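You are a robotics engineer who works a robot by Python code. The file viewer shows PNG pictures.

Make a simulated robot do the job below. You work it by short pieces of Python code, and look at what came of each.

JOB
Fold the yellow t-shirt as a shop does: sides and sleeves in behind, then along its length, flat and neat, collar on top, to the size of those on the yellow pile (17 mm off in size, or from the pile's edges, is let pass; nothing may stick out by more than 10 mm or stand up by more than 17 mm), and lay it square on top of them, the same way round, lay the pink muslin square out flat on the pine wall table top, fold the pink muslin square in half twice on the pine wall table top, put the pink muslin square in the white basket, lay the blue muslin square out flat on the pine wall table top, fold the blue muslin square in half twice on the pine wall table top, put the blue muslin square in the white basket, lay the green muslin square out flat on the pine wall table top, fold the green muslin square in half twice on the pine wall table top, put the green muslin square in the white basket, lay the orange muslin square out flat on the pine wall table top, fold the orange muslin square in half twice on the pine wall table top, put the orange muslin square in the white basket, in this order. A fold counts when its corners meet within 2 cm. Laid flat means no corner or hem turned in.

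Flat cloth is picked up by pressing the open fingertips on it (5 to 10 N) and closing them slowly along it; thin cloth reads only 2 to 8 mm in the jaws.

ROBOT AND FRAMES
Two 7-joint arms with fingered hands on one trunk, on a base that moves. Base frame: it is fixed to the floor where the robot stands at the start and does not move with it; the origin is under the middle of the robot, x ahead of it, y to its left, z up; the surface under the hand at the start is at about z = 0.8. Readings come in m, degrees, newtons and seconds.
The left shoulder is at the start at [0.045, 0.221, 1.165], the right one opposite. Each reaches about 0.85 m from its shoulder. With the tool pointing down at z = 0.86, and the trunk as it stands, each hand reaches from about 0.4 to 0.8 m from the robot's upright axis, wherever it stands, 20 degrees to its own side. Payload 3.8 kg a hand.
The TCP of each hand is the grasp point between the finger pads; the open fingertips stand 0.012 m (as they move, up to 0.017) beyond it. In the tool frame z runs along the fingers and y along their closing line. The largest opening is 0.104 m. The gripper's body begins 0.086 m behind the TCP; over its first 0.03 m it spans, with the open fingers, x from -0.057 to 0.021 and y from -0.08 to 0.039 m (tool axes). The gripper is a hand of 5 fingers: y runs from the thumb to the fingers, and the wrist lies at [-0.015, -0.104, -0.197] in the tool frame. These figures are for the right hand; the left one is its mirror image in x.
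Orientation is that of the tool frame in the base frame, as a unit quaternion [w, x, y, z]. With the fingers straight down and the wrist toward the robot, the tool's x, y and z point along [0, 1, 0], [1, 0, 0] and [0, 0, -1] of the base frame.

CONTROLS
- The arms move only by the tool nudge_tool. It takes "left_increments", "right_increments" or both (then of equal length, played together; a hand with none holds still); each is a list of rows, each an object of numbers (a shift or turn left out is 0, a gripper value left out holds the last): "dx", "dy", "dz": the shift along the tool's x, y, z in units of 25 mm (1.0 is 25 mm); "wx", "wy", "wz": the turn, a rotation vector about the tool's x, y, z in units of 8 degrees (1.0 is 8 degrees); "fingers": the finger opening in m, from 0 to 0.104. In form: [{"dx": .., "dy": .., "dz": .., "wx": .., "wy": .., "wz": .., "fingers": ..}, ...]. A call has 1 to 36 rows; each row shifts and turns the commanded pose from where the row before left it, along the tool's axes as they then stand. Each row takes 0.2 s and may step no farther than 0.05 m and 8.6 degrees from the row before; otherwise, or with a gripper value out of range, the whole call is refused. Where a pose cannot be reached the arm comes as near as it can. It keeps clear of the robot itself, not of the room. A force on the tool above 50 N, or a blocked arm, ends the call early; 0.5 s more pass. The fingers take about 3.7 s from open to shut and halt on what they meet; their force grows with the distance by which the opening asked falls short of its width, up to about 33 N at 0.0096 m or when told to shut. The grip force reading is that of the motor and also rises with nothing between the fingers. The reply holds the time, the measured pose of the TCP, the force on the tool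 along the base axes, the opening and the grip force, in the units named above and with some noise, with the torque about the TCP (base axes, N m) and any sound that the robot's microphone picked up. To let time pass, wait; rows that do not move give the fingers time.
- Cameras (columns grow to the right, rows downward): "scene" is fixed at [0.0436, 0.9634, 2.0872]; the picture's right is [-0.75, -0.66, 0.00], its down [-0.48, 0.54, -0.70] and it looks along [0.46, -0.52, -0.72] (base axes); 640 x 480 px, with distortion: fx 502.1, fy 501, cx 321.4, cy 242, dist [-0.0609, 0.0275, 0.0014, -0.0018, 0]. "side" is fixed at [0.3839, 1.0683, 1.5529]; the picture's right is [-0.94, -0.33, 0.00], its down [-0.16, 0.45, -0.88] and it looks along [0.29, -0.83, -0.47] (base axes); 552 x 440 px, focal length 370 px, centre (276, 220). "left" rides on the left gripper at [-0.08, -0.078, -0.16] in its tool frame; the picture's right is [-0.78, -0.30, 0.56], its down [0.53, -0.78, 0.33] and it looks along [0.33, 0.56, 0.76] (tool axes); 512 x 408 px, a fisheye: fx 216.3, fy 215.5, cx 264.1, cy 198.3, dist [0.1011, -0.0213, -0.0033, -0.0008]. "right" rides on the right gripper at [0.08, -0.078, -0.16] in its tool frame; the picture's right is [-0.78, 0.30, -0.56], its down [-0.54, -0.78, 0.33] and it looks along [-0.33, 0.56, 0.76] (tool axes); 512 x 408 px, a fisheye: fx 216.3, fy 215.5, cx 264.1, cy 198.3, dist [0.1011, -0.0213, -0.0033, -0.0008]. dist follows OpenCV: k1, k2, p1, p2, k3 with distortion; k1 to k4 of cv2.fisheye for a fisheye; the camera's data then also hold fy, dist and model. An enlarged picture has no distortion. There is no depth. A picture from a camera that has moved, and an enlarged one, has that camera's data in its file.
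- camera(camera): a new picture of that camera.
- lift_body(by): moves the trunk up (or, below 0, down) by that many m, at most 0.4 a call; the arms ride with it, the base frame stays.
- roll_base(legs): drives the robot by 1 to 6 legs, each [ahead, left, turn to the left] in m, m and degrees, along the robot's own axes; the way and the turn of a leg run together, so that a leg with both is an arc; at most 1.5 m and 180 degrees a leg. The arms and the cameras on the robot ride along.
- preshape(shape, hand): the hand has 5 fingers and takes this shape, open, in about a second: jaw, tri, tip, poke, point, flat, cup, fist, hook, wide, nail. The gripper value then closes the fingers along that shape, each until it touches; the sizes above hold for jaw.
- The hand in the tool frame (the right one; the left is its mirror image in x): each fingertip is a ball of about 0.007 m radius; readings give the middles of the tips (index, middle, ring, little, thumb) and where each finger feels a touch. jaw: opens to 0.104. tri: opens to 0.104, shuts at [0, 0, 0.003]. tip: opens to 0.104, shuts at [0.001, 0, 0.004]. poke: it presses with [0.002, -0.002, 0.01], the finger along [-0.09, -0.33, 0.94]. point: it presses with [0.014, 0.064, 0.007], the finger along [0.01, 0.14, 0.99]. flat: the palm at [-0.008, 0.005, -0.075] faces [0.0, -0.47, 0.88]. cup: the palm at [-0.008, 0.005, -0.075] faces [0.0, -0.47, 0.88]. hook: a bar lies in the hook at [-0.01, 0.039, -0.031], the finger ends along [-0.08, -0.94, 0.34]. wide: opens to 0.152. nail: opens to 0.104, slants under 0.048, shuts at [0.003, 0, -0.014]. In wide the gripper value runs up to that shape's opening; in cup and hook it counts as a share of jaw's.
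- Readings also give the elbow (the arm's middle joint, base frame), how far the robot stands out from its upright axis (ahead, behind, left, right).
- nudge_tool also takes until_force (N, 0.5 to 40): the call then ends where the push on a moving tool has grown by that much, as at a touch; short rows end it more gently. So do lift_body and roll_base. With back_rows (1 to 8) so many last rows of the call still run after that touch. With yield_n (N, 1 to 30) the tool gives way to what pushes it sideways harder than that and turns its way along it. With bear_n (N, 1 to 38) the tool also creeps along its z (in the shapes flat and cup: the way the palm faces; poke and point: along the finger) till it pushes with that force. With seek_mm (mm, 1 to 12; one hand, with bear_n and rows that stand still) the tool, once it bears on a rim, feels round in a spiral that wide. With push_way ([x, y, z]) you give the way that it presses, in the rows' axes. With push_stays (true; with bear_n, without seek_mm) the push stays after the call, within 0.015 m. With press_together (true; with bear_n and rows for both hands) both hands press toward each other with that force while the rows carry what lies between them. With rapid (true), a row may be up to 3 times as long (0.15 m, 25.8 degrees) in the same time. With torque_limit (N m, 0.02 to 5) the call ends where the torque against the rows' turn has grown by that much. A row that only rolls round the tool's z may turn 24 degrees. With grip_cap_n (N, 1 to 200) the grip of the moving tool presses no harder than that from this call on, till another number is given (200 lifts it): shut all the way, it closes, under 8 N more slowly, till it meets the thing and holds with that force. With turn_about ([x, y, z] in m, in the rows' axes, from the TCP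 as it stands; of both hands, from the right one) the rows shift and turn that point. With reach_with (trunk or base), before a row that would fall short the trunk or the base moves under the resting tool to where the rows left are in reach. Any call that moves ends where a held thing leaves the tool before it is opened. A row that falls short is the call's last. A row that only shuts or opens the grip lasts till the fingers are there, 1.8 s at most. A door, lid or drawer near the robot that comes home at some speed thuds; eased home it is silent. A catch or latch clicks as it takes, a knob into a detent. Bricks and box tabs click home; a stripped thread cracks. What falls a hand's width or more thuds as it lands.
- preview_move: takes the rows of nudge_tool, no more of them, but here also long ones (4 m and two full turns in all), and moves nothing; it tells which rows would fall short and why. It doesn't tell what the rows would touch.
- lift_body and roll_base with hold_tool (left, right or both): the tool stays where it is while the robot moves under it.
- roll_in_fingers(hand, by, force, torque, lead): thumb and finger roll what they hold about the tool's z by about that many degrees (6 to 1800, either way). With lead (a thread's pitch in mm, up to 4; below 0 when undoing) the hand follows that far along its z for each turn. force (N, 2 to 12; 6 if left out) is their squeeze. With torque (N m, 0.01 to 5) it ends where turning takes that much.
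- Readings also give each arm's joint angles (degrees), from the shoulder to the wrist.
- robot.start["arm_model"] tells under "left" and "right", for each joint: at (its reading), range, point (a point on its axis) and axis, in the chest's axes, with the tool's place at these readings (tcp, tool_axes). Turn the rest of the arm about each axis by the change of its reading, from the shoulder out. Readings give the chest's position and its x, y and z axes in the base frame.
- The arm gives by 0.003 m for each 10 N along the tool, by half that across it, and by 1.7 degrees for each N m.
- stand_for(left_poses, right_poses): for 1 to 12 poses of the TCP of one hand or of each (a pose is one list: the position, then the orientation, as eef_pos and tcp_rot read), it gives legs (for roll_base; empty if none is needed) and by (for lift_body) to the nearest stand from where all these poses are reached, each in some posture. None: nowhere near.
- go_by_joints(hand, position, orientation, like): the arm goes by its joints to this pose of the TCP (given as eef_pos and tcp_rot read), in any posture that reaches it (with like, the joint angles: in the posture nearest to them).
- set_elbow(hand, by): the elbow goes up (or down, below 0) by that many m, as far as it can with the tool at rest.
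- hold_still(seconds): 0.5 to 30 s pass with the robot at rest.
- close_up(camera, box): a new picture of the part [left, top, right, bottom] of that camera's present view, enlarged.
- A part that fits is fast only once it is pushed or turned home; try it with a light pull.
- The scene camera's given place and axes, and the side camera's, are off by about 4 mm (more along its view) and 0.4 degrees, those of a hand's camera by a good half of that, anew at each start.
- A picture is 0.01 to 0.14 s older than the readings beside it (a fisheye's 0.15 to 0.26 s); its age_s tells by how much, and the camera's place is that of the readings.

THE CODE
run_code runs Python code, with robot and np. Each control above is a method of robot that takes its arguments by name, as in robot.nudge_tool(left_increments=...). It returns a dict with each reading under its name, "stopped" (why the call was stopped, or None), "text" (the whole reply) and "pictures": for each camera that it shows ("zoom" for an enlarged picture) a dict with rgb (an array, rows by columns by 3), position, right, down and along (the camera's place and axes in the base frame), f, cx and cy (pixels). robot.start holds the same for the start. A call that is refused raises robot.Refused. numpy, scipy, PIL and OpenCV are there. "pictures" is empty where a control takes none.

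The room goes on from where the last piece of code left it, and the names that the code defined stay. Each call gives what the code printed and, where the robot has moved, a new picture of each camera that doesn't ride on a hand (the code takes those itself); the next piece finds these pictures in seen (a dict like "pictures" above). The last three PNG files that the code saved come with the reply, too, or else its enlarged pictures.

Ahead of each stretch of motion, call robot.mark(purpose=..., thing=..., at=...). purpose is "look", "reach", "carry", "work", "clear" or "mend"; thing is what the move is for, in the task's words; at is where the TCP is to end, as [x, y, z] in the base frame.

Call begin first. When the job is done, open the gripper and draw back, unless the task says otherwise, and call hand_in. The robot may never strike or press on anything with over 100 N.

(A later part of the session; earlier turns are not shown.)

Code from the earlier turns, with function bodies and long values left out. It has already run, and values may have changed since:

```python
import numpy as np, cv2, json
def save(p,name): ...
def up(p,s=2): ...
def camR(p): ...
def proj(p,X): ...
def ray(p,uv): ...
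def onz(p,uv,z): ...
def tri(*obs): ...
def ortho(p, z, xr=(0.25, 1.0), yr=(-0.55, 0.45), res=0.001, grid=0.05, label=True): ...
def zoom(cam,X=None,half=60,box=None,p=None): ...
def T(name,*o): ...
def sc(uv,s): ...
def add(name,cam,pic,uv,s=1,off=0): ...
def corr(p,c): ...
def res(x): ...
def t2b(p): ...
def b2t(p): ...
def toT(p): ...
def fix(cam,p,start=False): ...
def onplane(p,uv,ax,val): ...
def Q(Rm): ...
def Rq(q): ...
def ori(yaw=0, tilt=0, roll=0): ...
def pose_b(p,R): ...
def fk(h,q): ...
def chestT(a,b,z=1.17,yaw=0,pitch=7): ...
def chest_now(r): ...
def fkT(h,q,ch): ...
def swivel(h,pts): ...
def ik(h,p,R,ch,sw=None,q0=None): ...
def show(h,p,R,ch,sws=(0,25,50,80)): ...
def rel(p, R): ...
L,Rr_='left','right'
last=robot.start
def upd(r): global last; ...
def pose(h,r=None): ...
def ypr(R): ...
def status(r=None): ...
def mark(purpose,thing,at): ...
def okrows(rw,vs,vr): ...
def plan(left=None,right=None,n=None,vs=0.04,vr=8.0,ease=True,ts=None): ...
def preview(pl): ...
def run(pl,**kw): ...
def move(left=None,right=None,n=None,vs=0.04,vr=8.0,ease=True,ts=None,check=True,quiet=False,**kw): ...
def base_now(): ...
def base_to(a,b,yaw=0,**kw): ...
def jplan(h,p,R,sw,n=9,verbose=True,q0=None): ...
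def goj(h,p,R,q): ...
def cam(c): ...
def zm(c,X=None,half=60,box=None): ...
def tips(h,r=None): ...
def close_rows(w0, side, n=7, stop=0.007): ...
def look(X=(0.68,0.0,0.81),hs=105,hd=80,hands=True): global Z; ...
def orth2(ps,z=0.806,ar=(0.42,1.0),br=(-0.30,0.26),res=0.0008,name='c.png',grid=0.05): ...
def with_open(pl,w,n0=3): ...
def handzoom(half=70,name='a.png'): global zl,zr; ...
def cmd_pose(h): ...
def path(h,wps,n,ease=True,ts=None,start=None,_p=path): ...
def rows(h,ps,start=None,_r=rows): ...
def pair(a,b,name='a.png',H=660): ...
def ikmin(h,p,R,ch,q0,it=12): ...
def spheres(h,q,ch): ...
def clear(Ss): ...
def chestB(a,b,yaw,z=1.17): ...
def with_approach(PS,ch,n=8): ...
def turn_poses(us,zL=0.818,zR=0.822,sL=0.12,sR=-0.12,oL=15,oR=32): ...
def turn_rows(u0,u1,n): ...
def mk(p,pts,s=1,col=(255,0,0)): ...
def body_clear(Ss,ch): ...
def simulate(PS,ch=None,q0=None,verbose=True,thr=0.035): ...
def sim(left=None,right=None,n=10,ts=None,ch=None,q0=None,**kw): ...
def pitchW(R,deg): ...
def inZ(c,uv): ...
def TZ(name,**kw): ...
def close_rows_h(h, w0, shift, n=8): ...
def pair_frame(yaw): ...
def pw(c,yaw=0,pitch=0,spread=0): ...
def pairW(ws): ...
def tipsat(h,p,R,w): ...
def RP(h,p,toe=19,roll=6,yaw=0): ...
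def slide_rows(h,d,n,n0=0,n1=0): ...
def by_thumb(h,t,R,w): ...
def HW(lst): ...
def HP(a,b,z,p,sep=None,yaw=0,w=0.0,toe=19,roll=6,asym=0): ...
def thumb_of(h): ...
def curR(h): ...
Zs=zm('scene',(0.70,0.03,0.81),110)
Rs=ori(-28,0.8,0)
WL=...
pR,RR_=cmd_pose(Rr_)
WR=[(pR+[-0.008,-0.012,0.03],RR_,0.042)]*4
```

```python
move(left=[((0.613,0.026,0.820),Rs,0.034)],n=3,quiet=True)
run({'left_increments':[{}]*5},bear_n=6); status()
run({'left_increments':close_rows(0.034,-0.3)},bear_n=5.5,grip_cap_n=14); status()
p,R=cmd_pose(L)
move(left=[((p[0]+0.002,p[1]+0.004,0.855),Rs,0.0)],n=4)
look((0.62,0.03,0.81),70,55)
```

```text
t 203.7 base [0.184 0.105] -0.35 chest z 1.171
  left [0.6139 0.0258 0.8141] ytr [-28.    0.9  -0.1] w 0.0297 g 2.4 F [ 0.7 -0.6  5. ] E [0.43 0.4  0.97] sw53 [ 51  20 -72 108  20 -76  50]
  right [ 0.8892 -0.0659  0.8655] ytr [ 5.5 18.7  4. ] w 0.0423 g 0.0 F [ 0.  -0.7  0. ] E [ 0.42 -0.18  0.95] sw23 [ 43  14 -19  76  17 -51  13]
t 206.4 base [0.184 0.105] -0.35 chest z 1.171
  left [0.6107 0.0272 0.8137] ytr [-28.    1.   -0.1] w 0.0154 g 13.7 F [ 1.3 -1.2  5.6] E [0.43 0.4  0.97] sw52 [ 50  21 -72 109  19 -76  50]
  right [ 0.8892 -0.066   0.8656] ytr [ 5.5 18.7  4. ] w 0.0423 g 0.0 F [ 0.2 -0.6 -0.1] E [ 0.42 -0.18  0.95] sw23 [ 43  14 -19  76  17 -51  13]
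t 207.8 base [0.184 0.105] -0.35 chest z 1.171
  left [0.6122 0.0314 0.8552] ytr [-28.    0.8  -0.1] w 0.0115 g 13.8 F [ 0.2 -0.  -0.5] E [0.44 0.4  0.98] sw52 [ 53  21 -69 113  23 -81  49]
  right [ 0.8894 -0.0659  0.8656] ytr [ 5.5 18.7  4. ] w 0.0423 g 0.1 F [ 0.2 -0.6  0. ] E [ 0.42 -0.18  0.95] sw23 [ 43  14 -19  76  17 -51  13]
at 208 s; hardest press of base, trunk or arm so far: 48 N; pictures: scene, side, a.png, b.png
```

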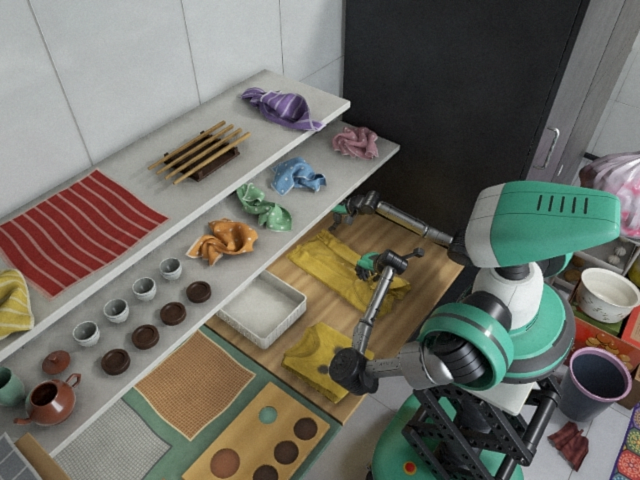

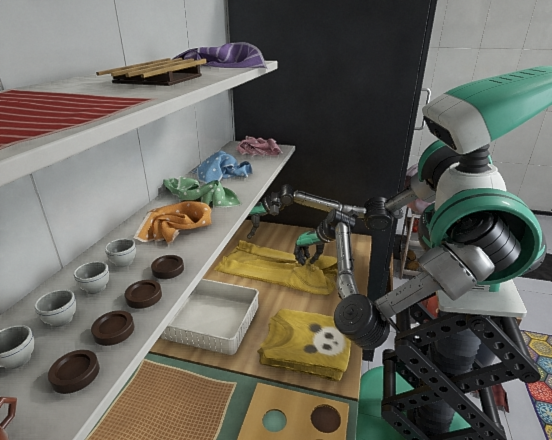

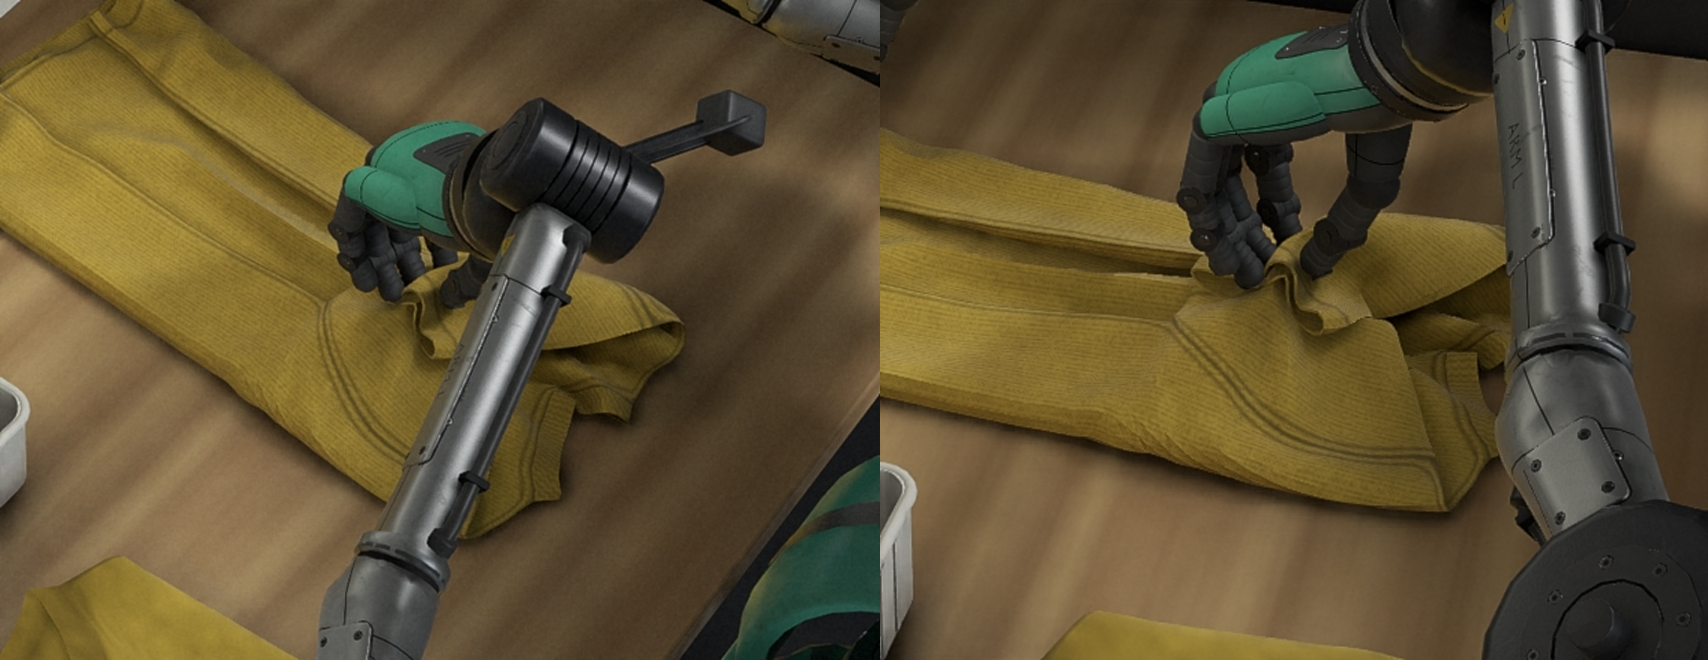

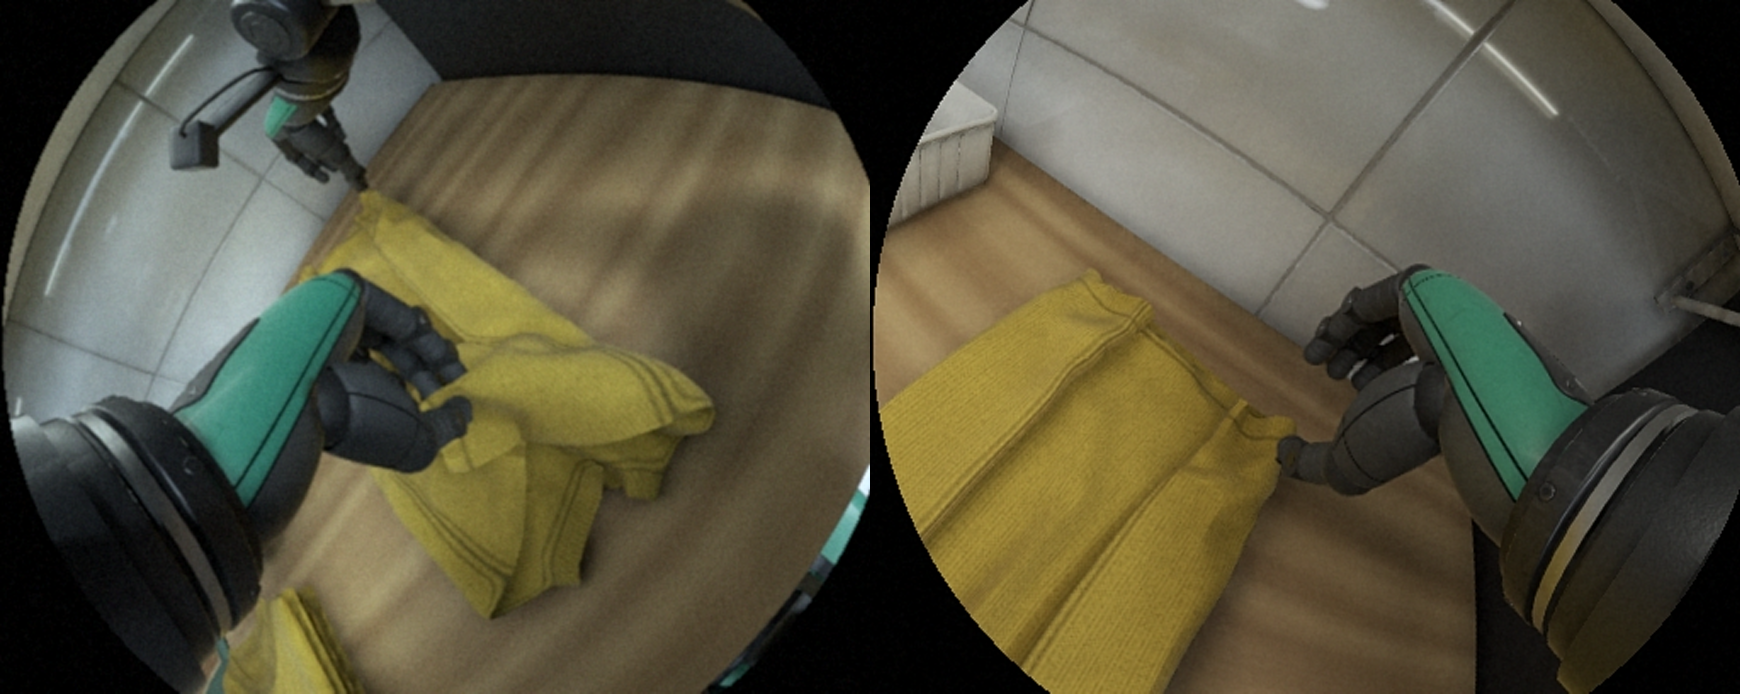

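```python
mark('mend','yellow t-shirt: undo a pinch that took all layers',(0.613,0.026,0.85))
move(left=[((0.611,0.027,0.818),Rs,0.0)],n=5,quiet=True)
run({'left_increments':[{}]*3},bear_n=3); status()
pl={'left_increments':[{'fingers':float(w)} for w in np.linspace(0.016,0.040,6)]+[{}]}
run(pl,bear_n=3); status()
move(left=[((0.612,0.027,0.846),Rs,0.04)],n=3)
look((0.62,0.03,0.81),70,55)
orth2([Z['left'],Z['scene']],0.813,(0.46,0.80),(-0.13,0.20),0.0005)
```

```text
t 210.2 base [0.184 0.105] -0.35 chest z 1.171
  left [0.6113 0.0274 0.8165] ytr [-28.    0.8   0. ] w 0.0088 g 13.5 F [-0.1  0.2  1.9] E [0.43 0.4  0.96] sw52 [ 50  20 -71 109  20 -77  49]
  right [ 0.8893 -0.0658  0.8656] ytr [ 5.5 18.7  4. ] w 0.0423 g 0.1 F [ 0.1 -0.5  0. ] E [ 0.42 -0.18  0.95] sw23 [ 43  14 -19  76  17 -51  13]
t 212.7 base [0.184 0.105] -0.35 chest z 1.171
  left [0.6109 0.0275 0.8151] ytr [-28.    0.7  -0. ] w 0.0357 g 8.5 F [ 0.1 -0.   1.2] E [0.43 0.4  0.96] sw52 [ 50  20 -71 109  19 -76  49]
  right [ 0.8892 -0.0659  0.8657] ytr [ 5.5 18.7  4. ] w 0.0423 g 0.0 F [ 0.3 -0.6 -0.1] E [ 0.42 -0.18  0.95] sw23 [ 43  14 -19  76  17 -51  13]
t 214.8 base [0.184 0.105] -0.35 chest z 1.171
  left [0.6121 0.0265 0.8445] ytr [-28.    0.9   0.4] w 0.0374 g 0.0 F [-0.1 -0.1 -0.1] E [0.44 0.4  0.97] sw51 [ 52  20 -69 111  21 -81  49]
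  right [ 0.8895 -0.066   0.8655] ytr [ 5.5 18.7  4. ] w 0.0423 g 0.0 F [ 0.2 -0.6  0.1] E [ 0.42 -0.18  0.95] sw23 [ 43  14 -19  76  17 -51  13]
at 215 s; hardest press of base, trunk or arm so far: 48 N; pictures: scene, side, a.png, b.png, c.png
```

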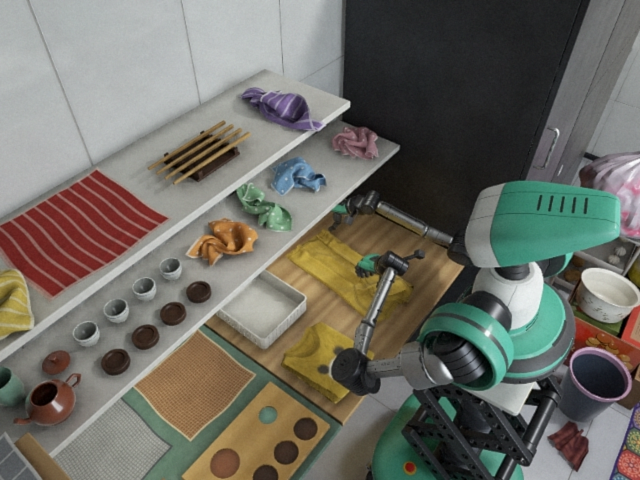

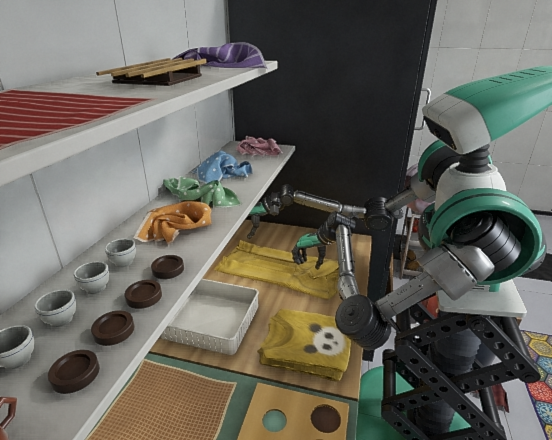

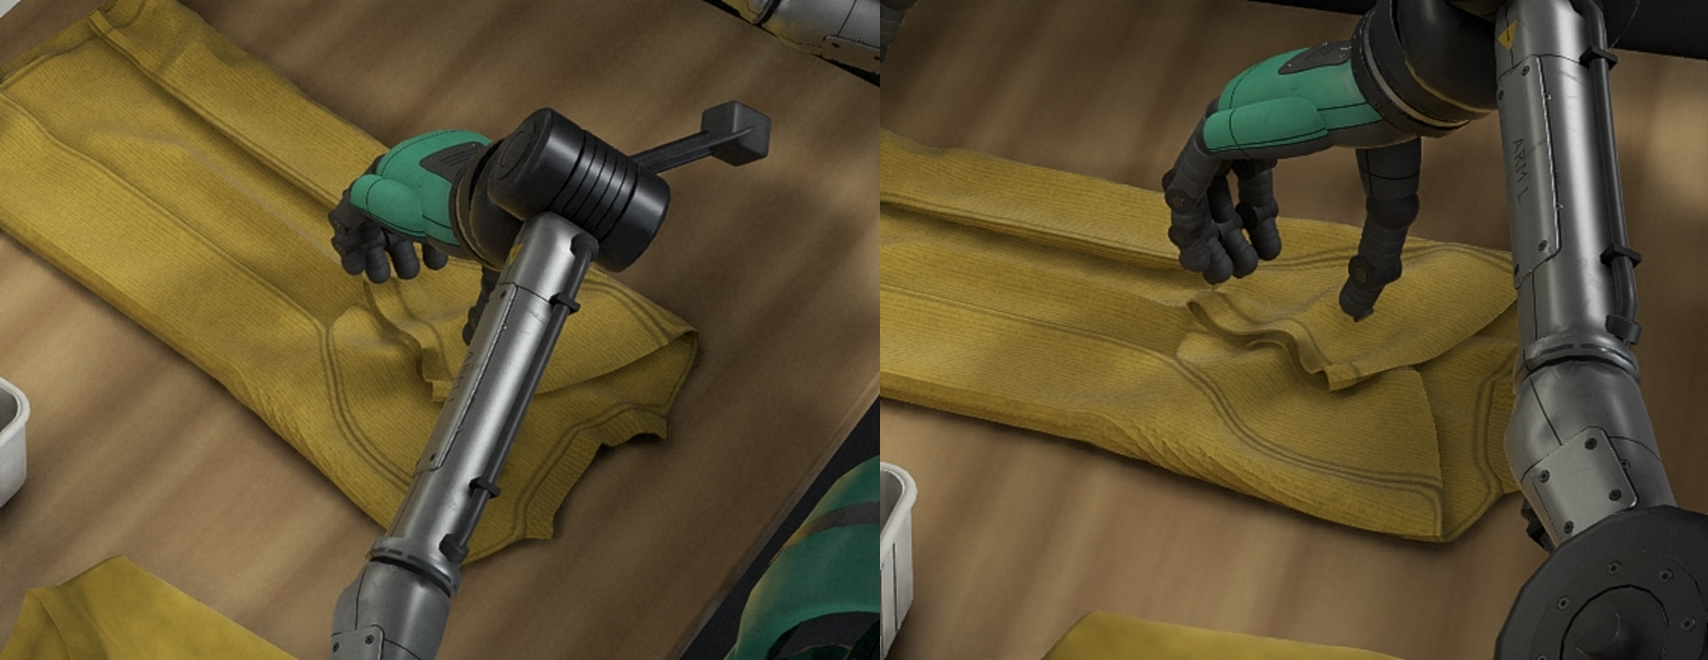

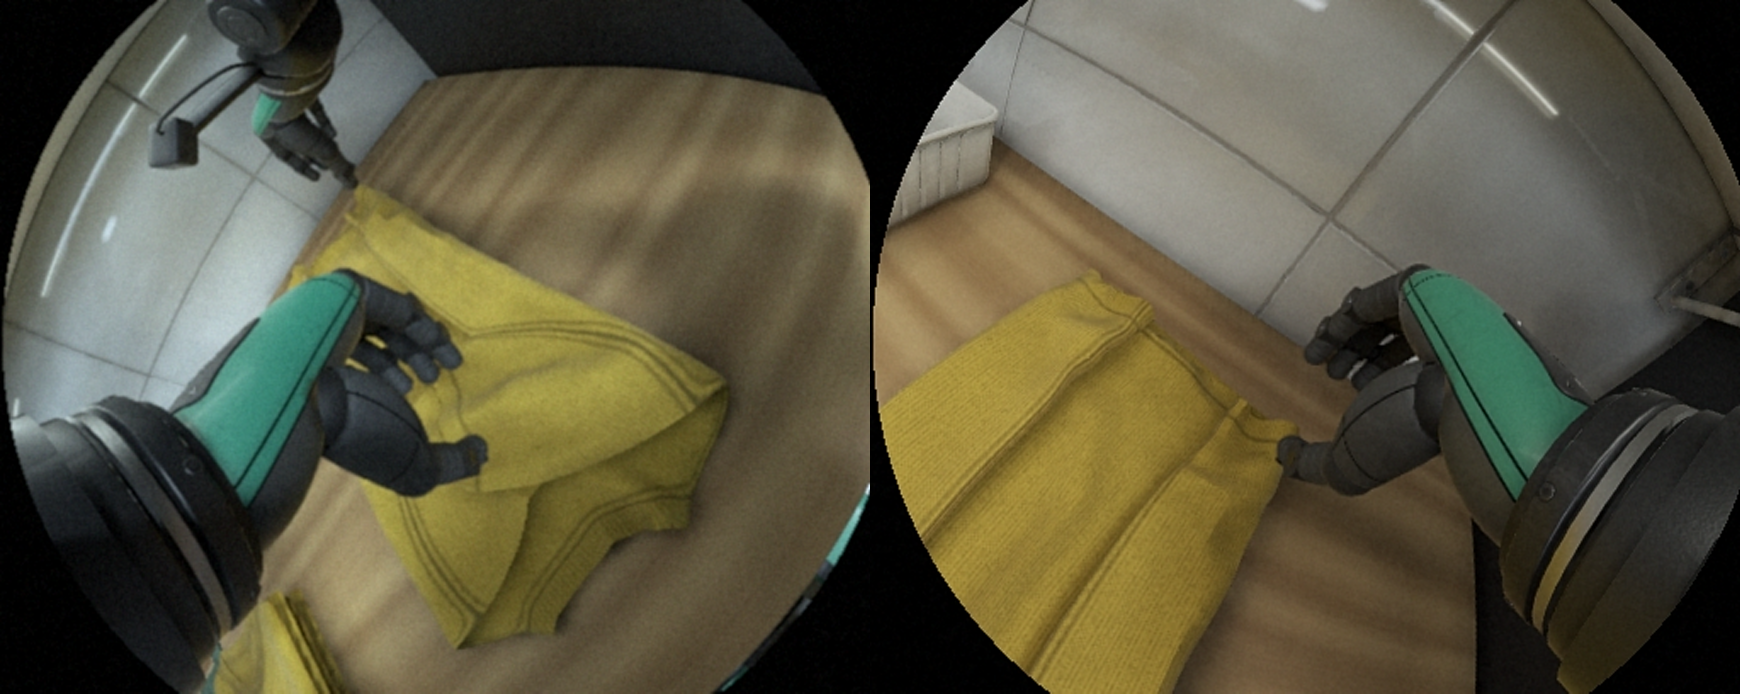

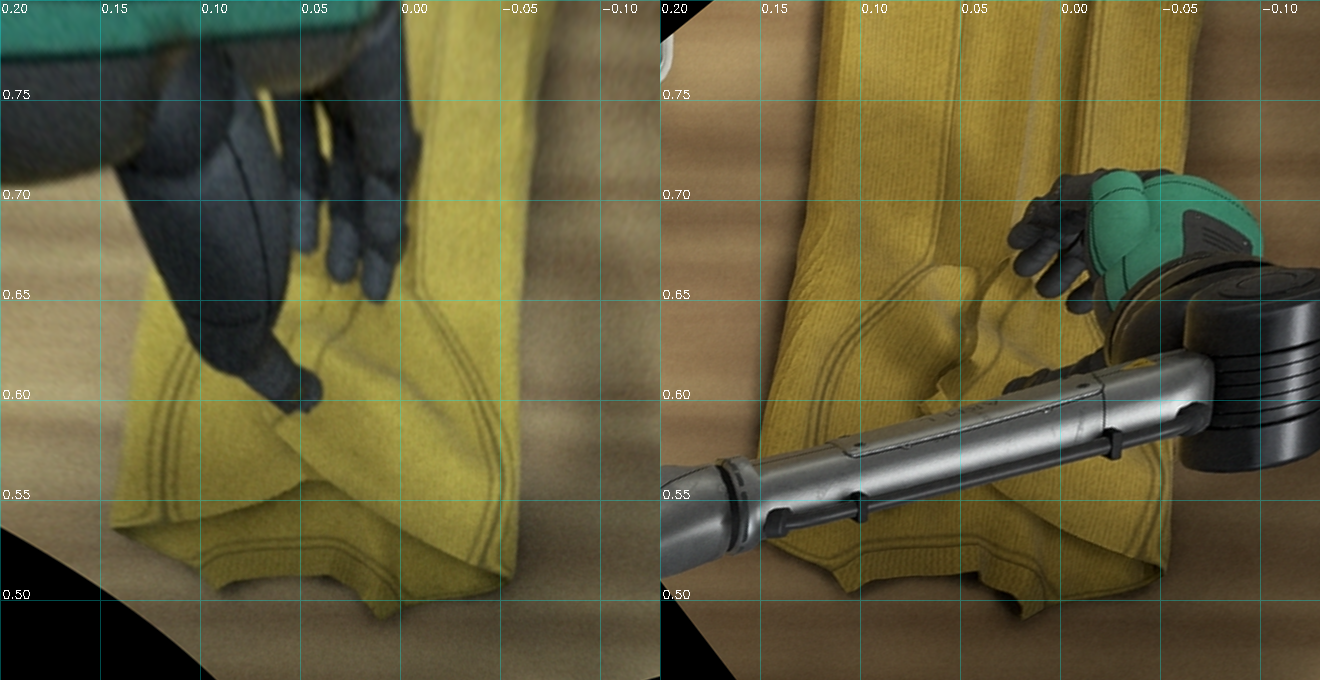

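```python
zl=zm('left',(0.58,0.04,0.815),55); zs=zm('side',(0.58,0.04,0.815),30)
save(np.hstack([cv2.resize(zl['rgb'],(828,660),interpolation=cv2.INTER_CUBIC),cv2.resize(zs['rgb'],(828,660),interpolation=cv2.INTER_CUBIC)]),'a.png')
TZ('cuff upper corner',scene=(435,402),side=(1331,389),left=(470,492))
TZ('crossing',side=(1413,367),left=(533,487))
orth2([zl,zs],0.815,(0.49,0.68),(-0.07,0.13),0.0003,grid=0.02)
```

```text
cuff upper corner [0.5951 0.069  0.8114] [array([2.2, 0.7]), array([2.6, 2.7]), array([-2.7, -2.2])]
crossing [0.5641 0.0414 0.8108] [array([1.6, 0.7]), array([-0.9, -0.8])]
at 215 s; hardest press of base, trunk or arm so far: 48 N; pictures: a.png, c.png
```

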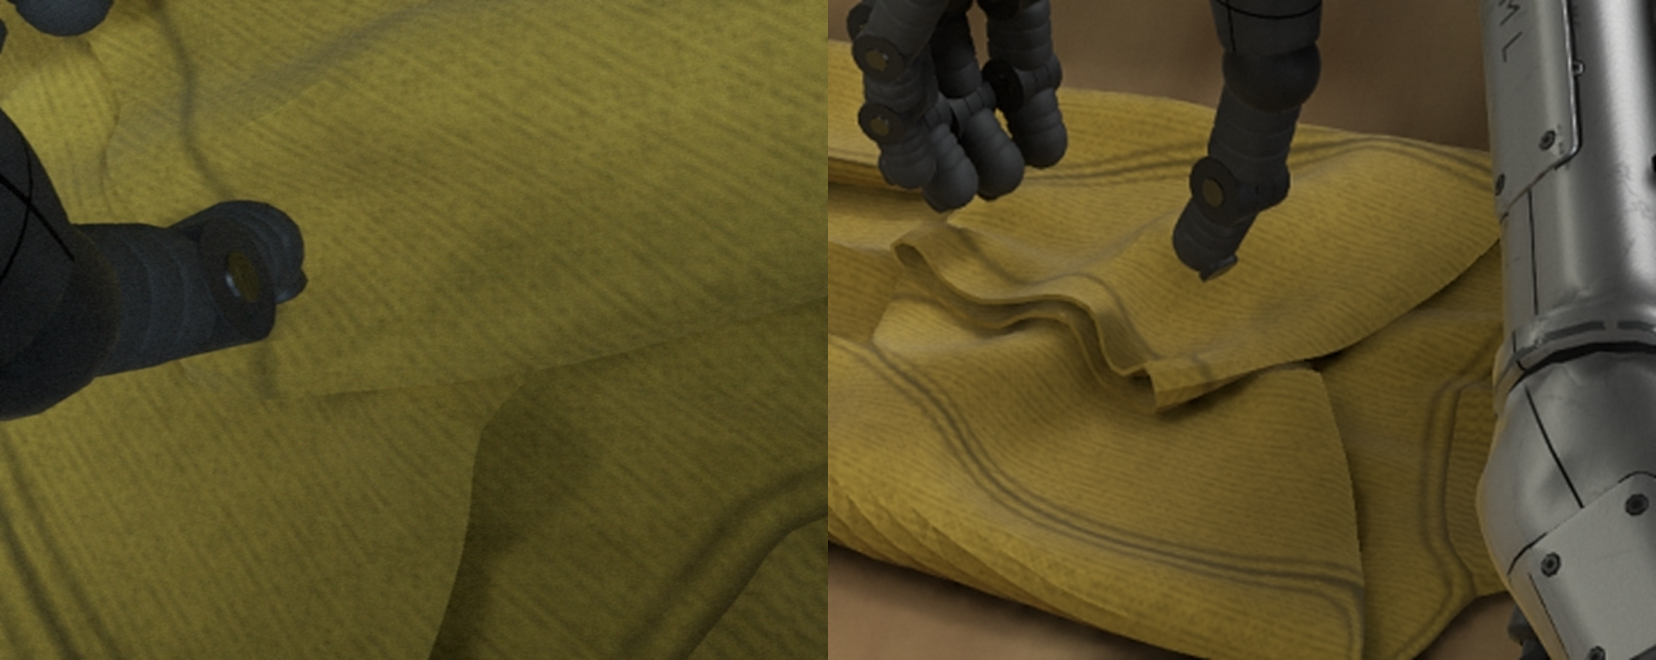

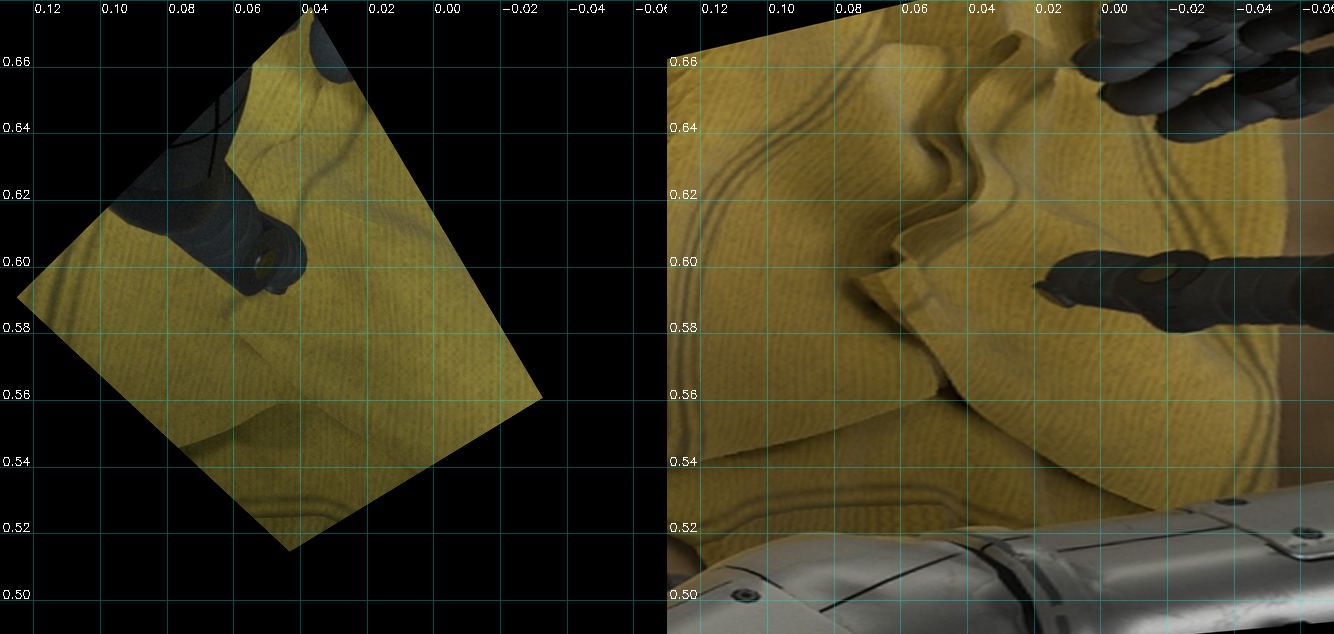

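```python
Rs=ori(-46,1.2,0)
WL=[((0.588,0.051,0.84),Rs,0.031),((0.5865,0.0515,0.8175),Rs,0.031)]
e=sim(left=WL,n=8)
mark('mend','right sleeve of the yellow t-shirt: pull it further in',(0.595,0.043,0.815))
move(left=WL,n=7,quiet=True)
run({'left_increments':[{}]*5},bear_n=2.5); status(); print(tips(L).round(4))
print({k:v for k,v in last.items() if 'touch' in k})
zl=zm('left',(0.58,0.04,0.815),55); zs=zm('side',(0.58,0.04,0.815),30)
save(np.hstack([cv2.resize(zl['rgb'],(828,660),interpolation=cv2.INTER_CUBIC),cv2.resize(zs['rgb'],(828,660),interpolation=cv2.INTER_CUBIC)]),'a.png')
```

```text
err {'left': 0.0001} arm-arm (0.098, 'cam', 'fore', 0) {}
   left [ 50.  30. -71. 116.  31. -66.  32.] sw56 E [0.42 0.45 0.98]
t 218.1 base [0.184 0.105] -0.35 chest z 1.171
  left [0.5854 0.052  0.8157] ytr [-45.8   1.1  -0.3] w 0.0322 g 4.9 F [0.2 0.2 1.8] E [0.42 0.45 0.97] sw56 [ 49  30 -70 116  31 -66  32]
  right [ 0.8894 -0.0659  0.8655] ytr [ 5.5 18.7  4. ] w 0.0423 g 0.2 F [ 0.2 -0.6  0.1] E [ 0.42 -0.18  0.95] sw23 [ 43  14 -19  76  17 -51  13]
[[0.5971 0.0312 0.8125]
 [0.6081 0.0445 0.8132]
 [0.6215 0.0551 0.8161]
 [0.6323 0.0633 0.8286]
 [0.5695 0.0683 0.8124]]
{}
at 219 s; hardest press of base, trunk or arm so far: 48 N; pictures: scene, side, a.png
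```

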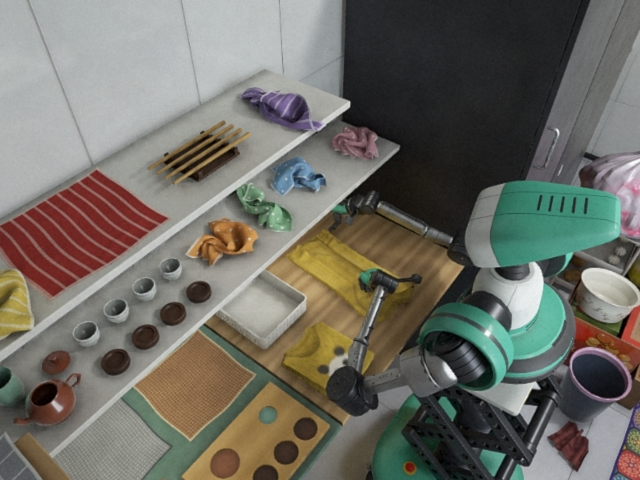

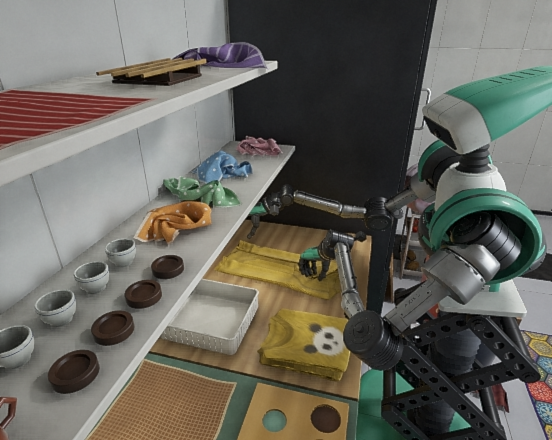

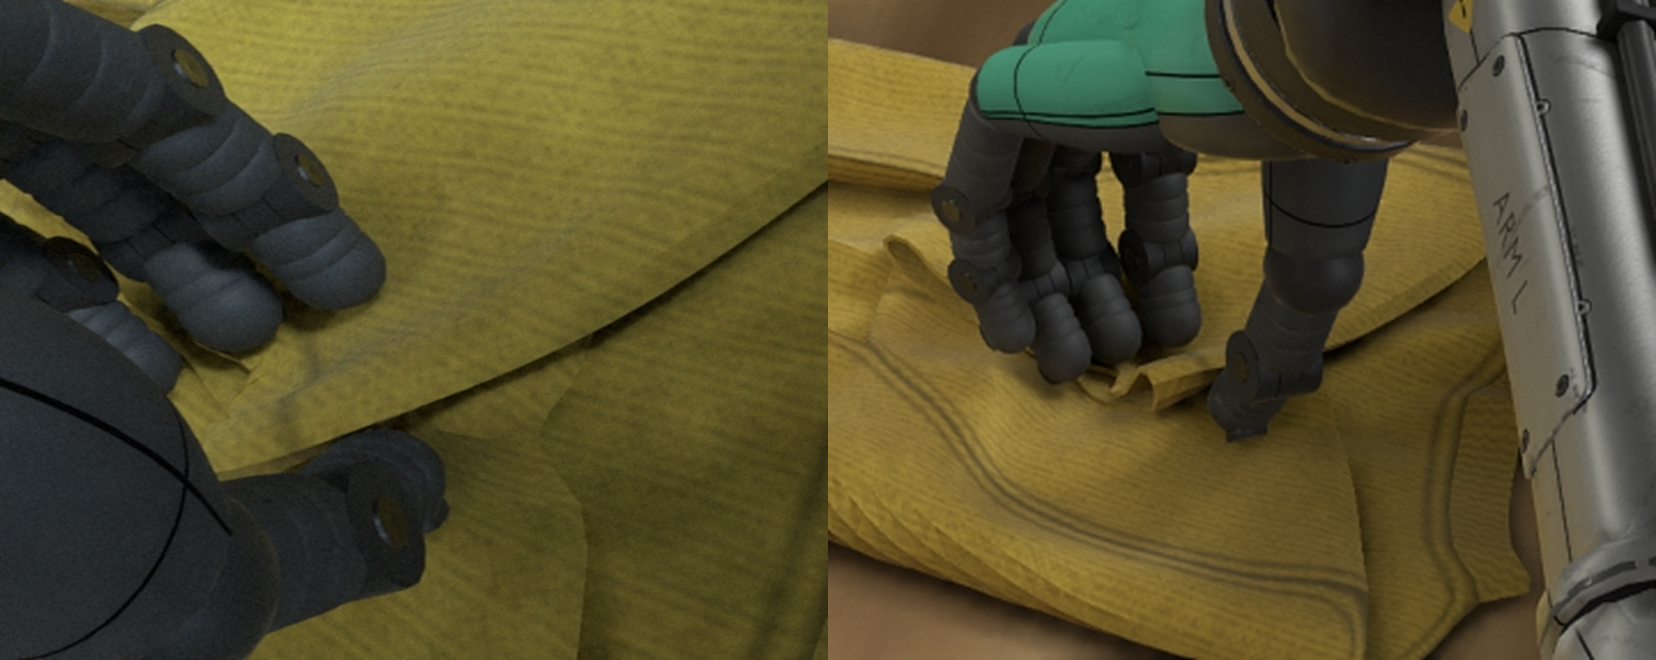

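```python
rw=close_rows(0.031,1.0)
for i in range(5): rw[i]['dz']=-0.001/0.025/5
run({'left_increments':rw},grip_cap_n=12); status(); print(tips(L).round(4))
zl=zm('left',(0.58,0.04,0.815),55); zs=zm('side',(0.58,0.04,0.815),30)
save(np.hstack([cv2.resize(zl['rgb'],(828,660),interpolation=cv2.INTER_CUBIC),cv2.resize(zs['rgb'],(828,660),interpolation=cv2.INTER_CUBIC)]),'d.png')
p,R=cmd_pose(L)
move(left=[((p[0],p[1]+0.003,0.837),Rs,0.0)],n=3)
look((0.62,0.03,0.81),70,55)
```

```text
t 221.1 base [0.184 0.105] -0.35 chest z 1.171
  left [0.5938 0.0438 0.8168] ytr [-45.8   1.1  -0.3] w 0.0091 g 12.0 F [-0.2  0.1  0.5] E [0.42 0.44 0.97] sw55 [ 50  28 -70 114  31 -67  31]
  right [ 0.8894 -0.0659  0.8655] ytr [ 5.5 18.7  4. ] w 0.0423 g 0.0 F [ 0.3 -0.5  0. ] E [ 0.42 -0.18  0.95] sw23 [ 43  14 -19  76  17 -51  13]
[[0.5974 0.0314 0.8139]
 [0.6085 0.0438 0.8143]
 [0.6196 0.0588 0.8167]
 [0.6297 0.0666 0.8286]
 [0.5918 0.0457 0.8162]]
t 222.2 base [0.184 0.105] -0.35 chest z 1.171
  left [0.5939 0.0466 0.8366] ytr [-46.2   1.2   0.2] w 0.0088 g 12.2 F [-0.1  0.   0. ] E [0.43 0.44 0.98] sw56 [ 51  28 -69 116  33 -69  31]
  right [ 0.8894 -0.0659  0.8655] ytr [ 5.5 18.7  4. ] w 0.0423 g 0.1 F [ 0.2 -0.5  0.1] E [ 0.42 -0.18  0.95] sw23 [ 43  14 -19  76  17 -51  13]
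at 222 s; hardest press of base, trunk or arm so far: 48 N; pictures: scene, side, d.png, a.png, b.png
```

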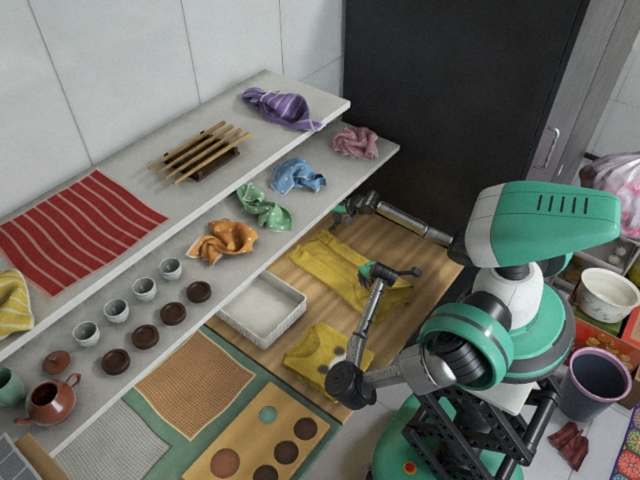

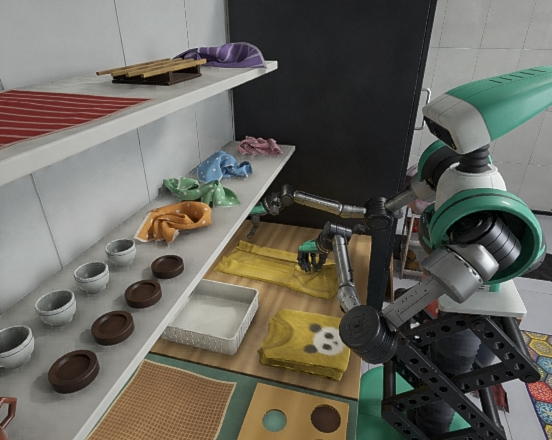

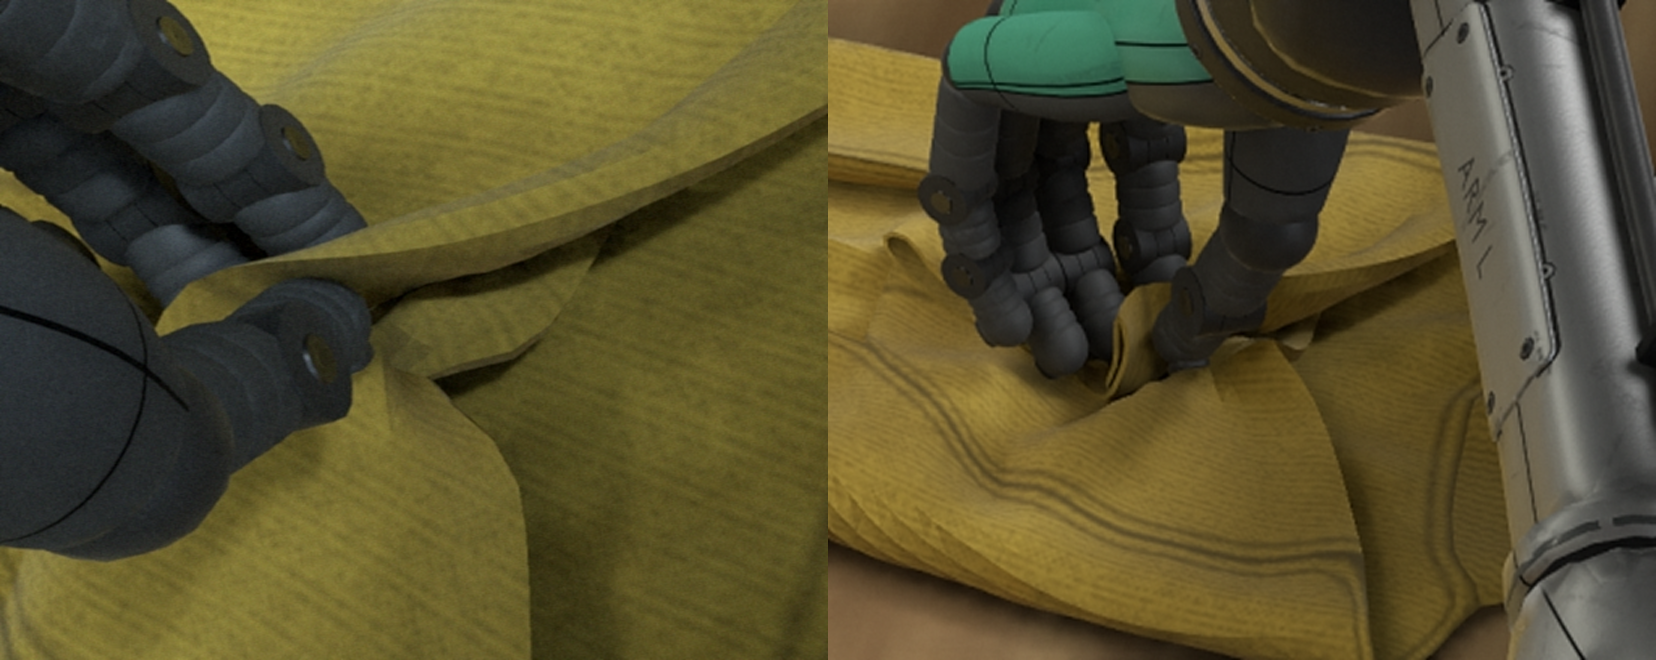

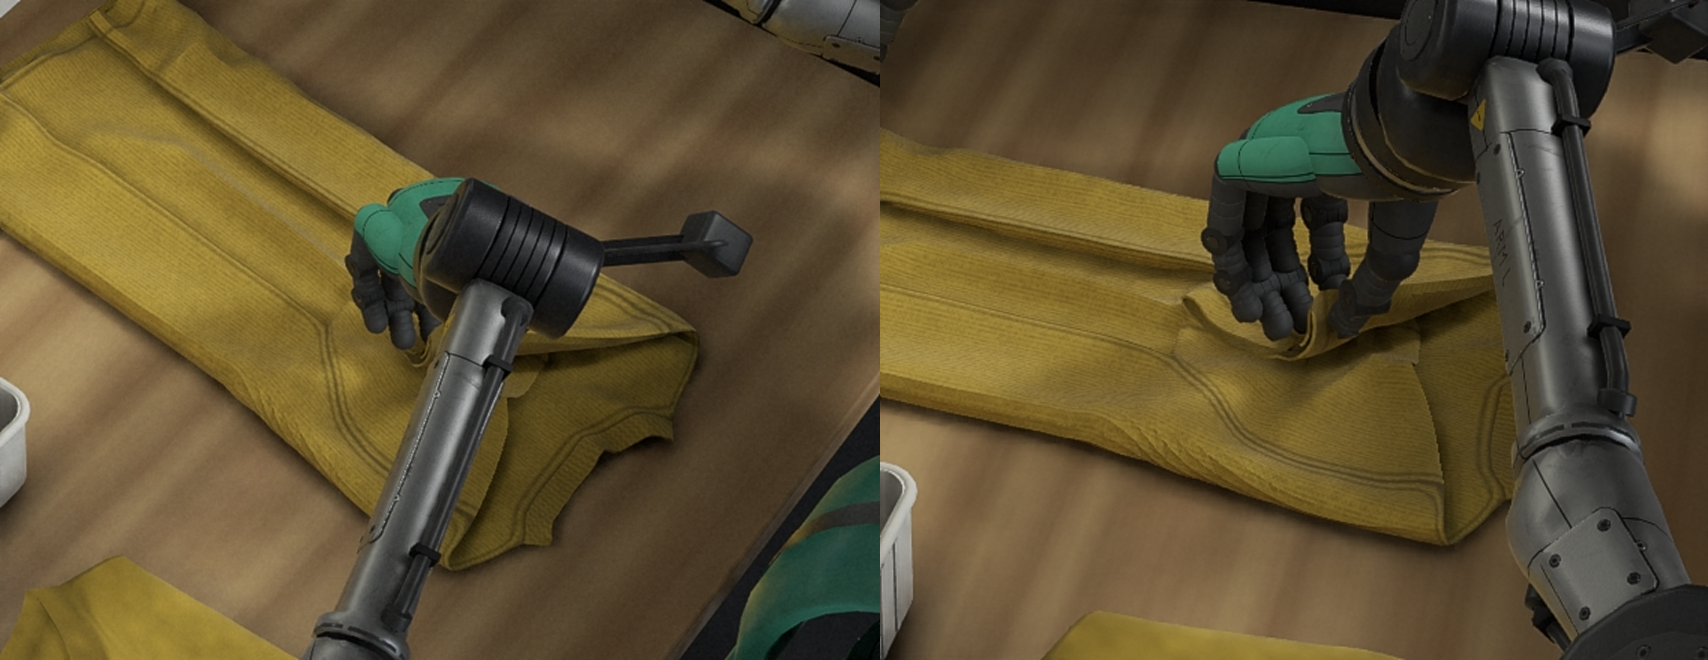

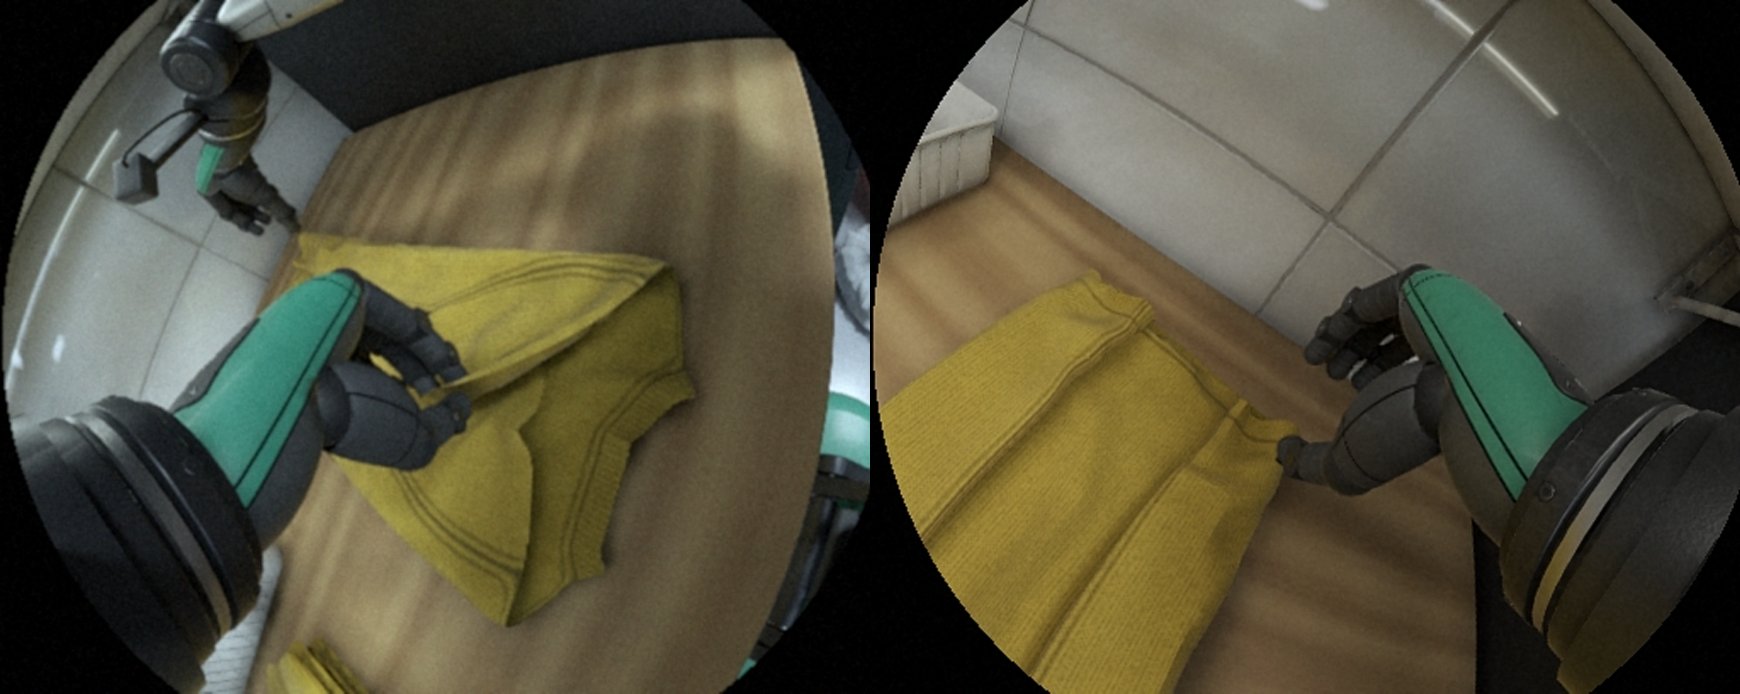

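```python
WL=[((0.598,0.053,0.872),ori(-48,1,0),0),((0.608,0.072,0.88),ori(-52,1,0),0),((0.616,0.088,0.853),ori(-56,1,0),0),((0.618,0.092,0.83),ori(-57,1,0),0)]
e=sim(left=WL,n=8)
move(left=WL,n=11)
look((0.62,0.03,0.81),70,55)
orth2([Z['left'],Z['scene']],0.811,(0.46,0.80),(-0.13,0.20),0.0005)
```

```text
err {'left': 0} arm-arm (0.101, 'knuck', 'cam', 3) {}
   left [ 52.  36. -66. 112.  49. -60.  10.] sw61 E [0.42 0.48 1.  ]
t 224.8 base [0.184 0.105] -0.35 chest z 1.171
  left [0.6184 0.0921 0.8303] ytr [-56.6   1.1  -0.1] w 0.0059 g 12.3 F [-0.2 -0.1  0.1] E [0.42 0.48 1.  ] sw61 [ 52  36 -65 112  49 -61  10]
  right [ 0.8894 -0.0658  0.8655] ytr [ 5.5 18.7  4. ] w 0.0423 g 0.0 F [ 0.2 -0.5 -0.1] E [ 0.42 -0.18  0.95] sw23 [ 43  14 -19  76  17 -51  13]
at 225 s; hardest press of base, trunk or arm so far: 48 N; pictures: scene, side, a.png, b.png, c.png
```

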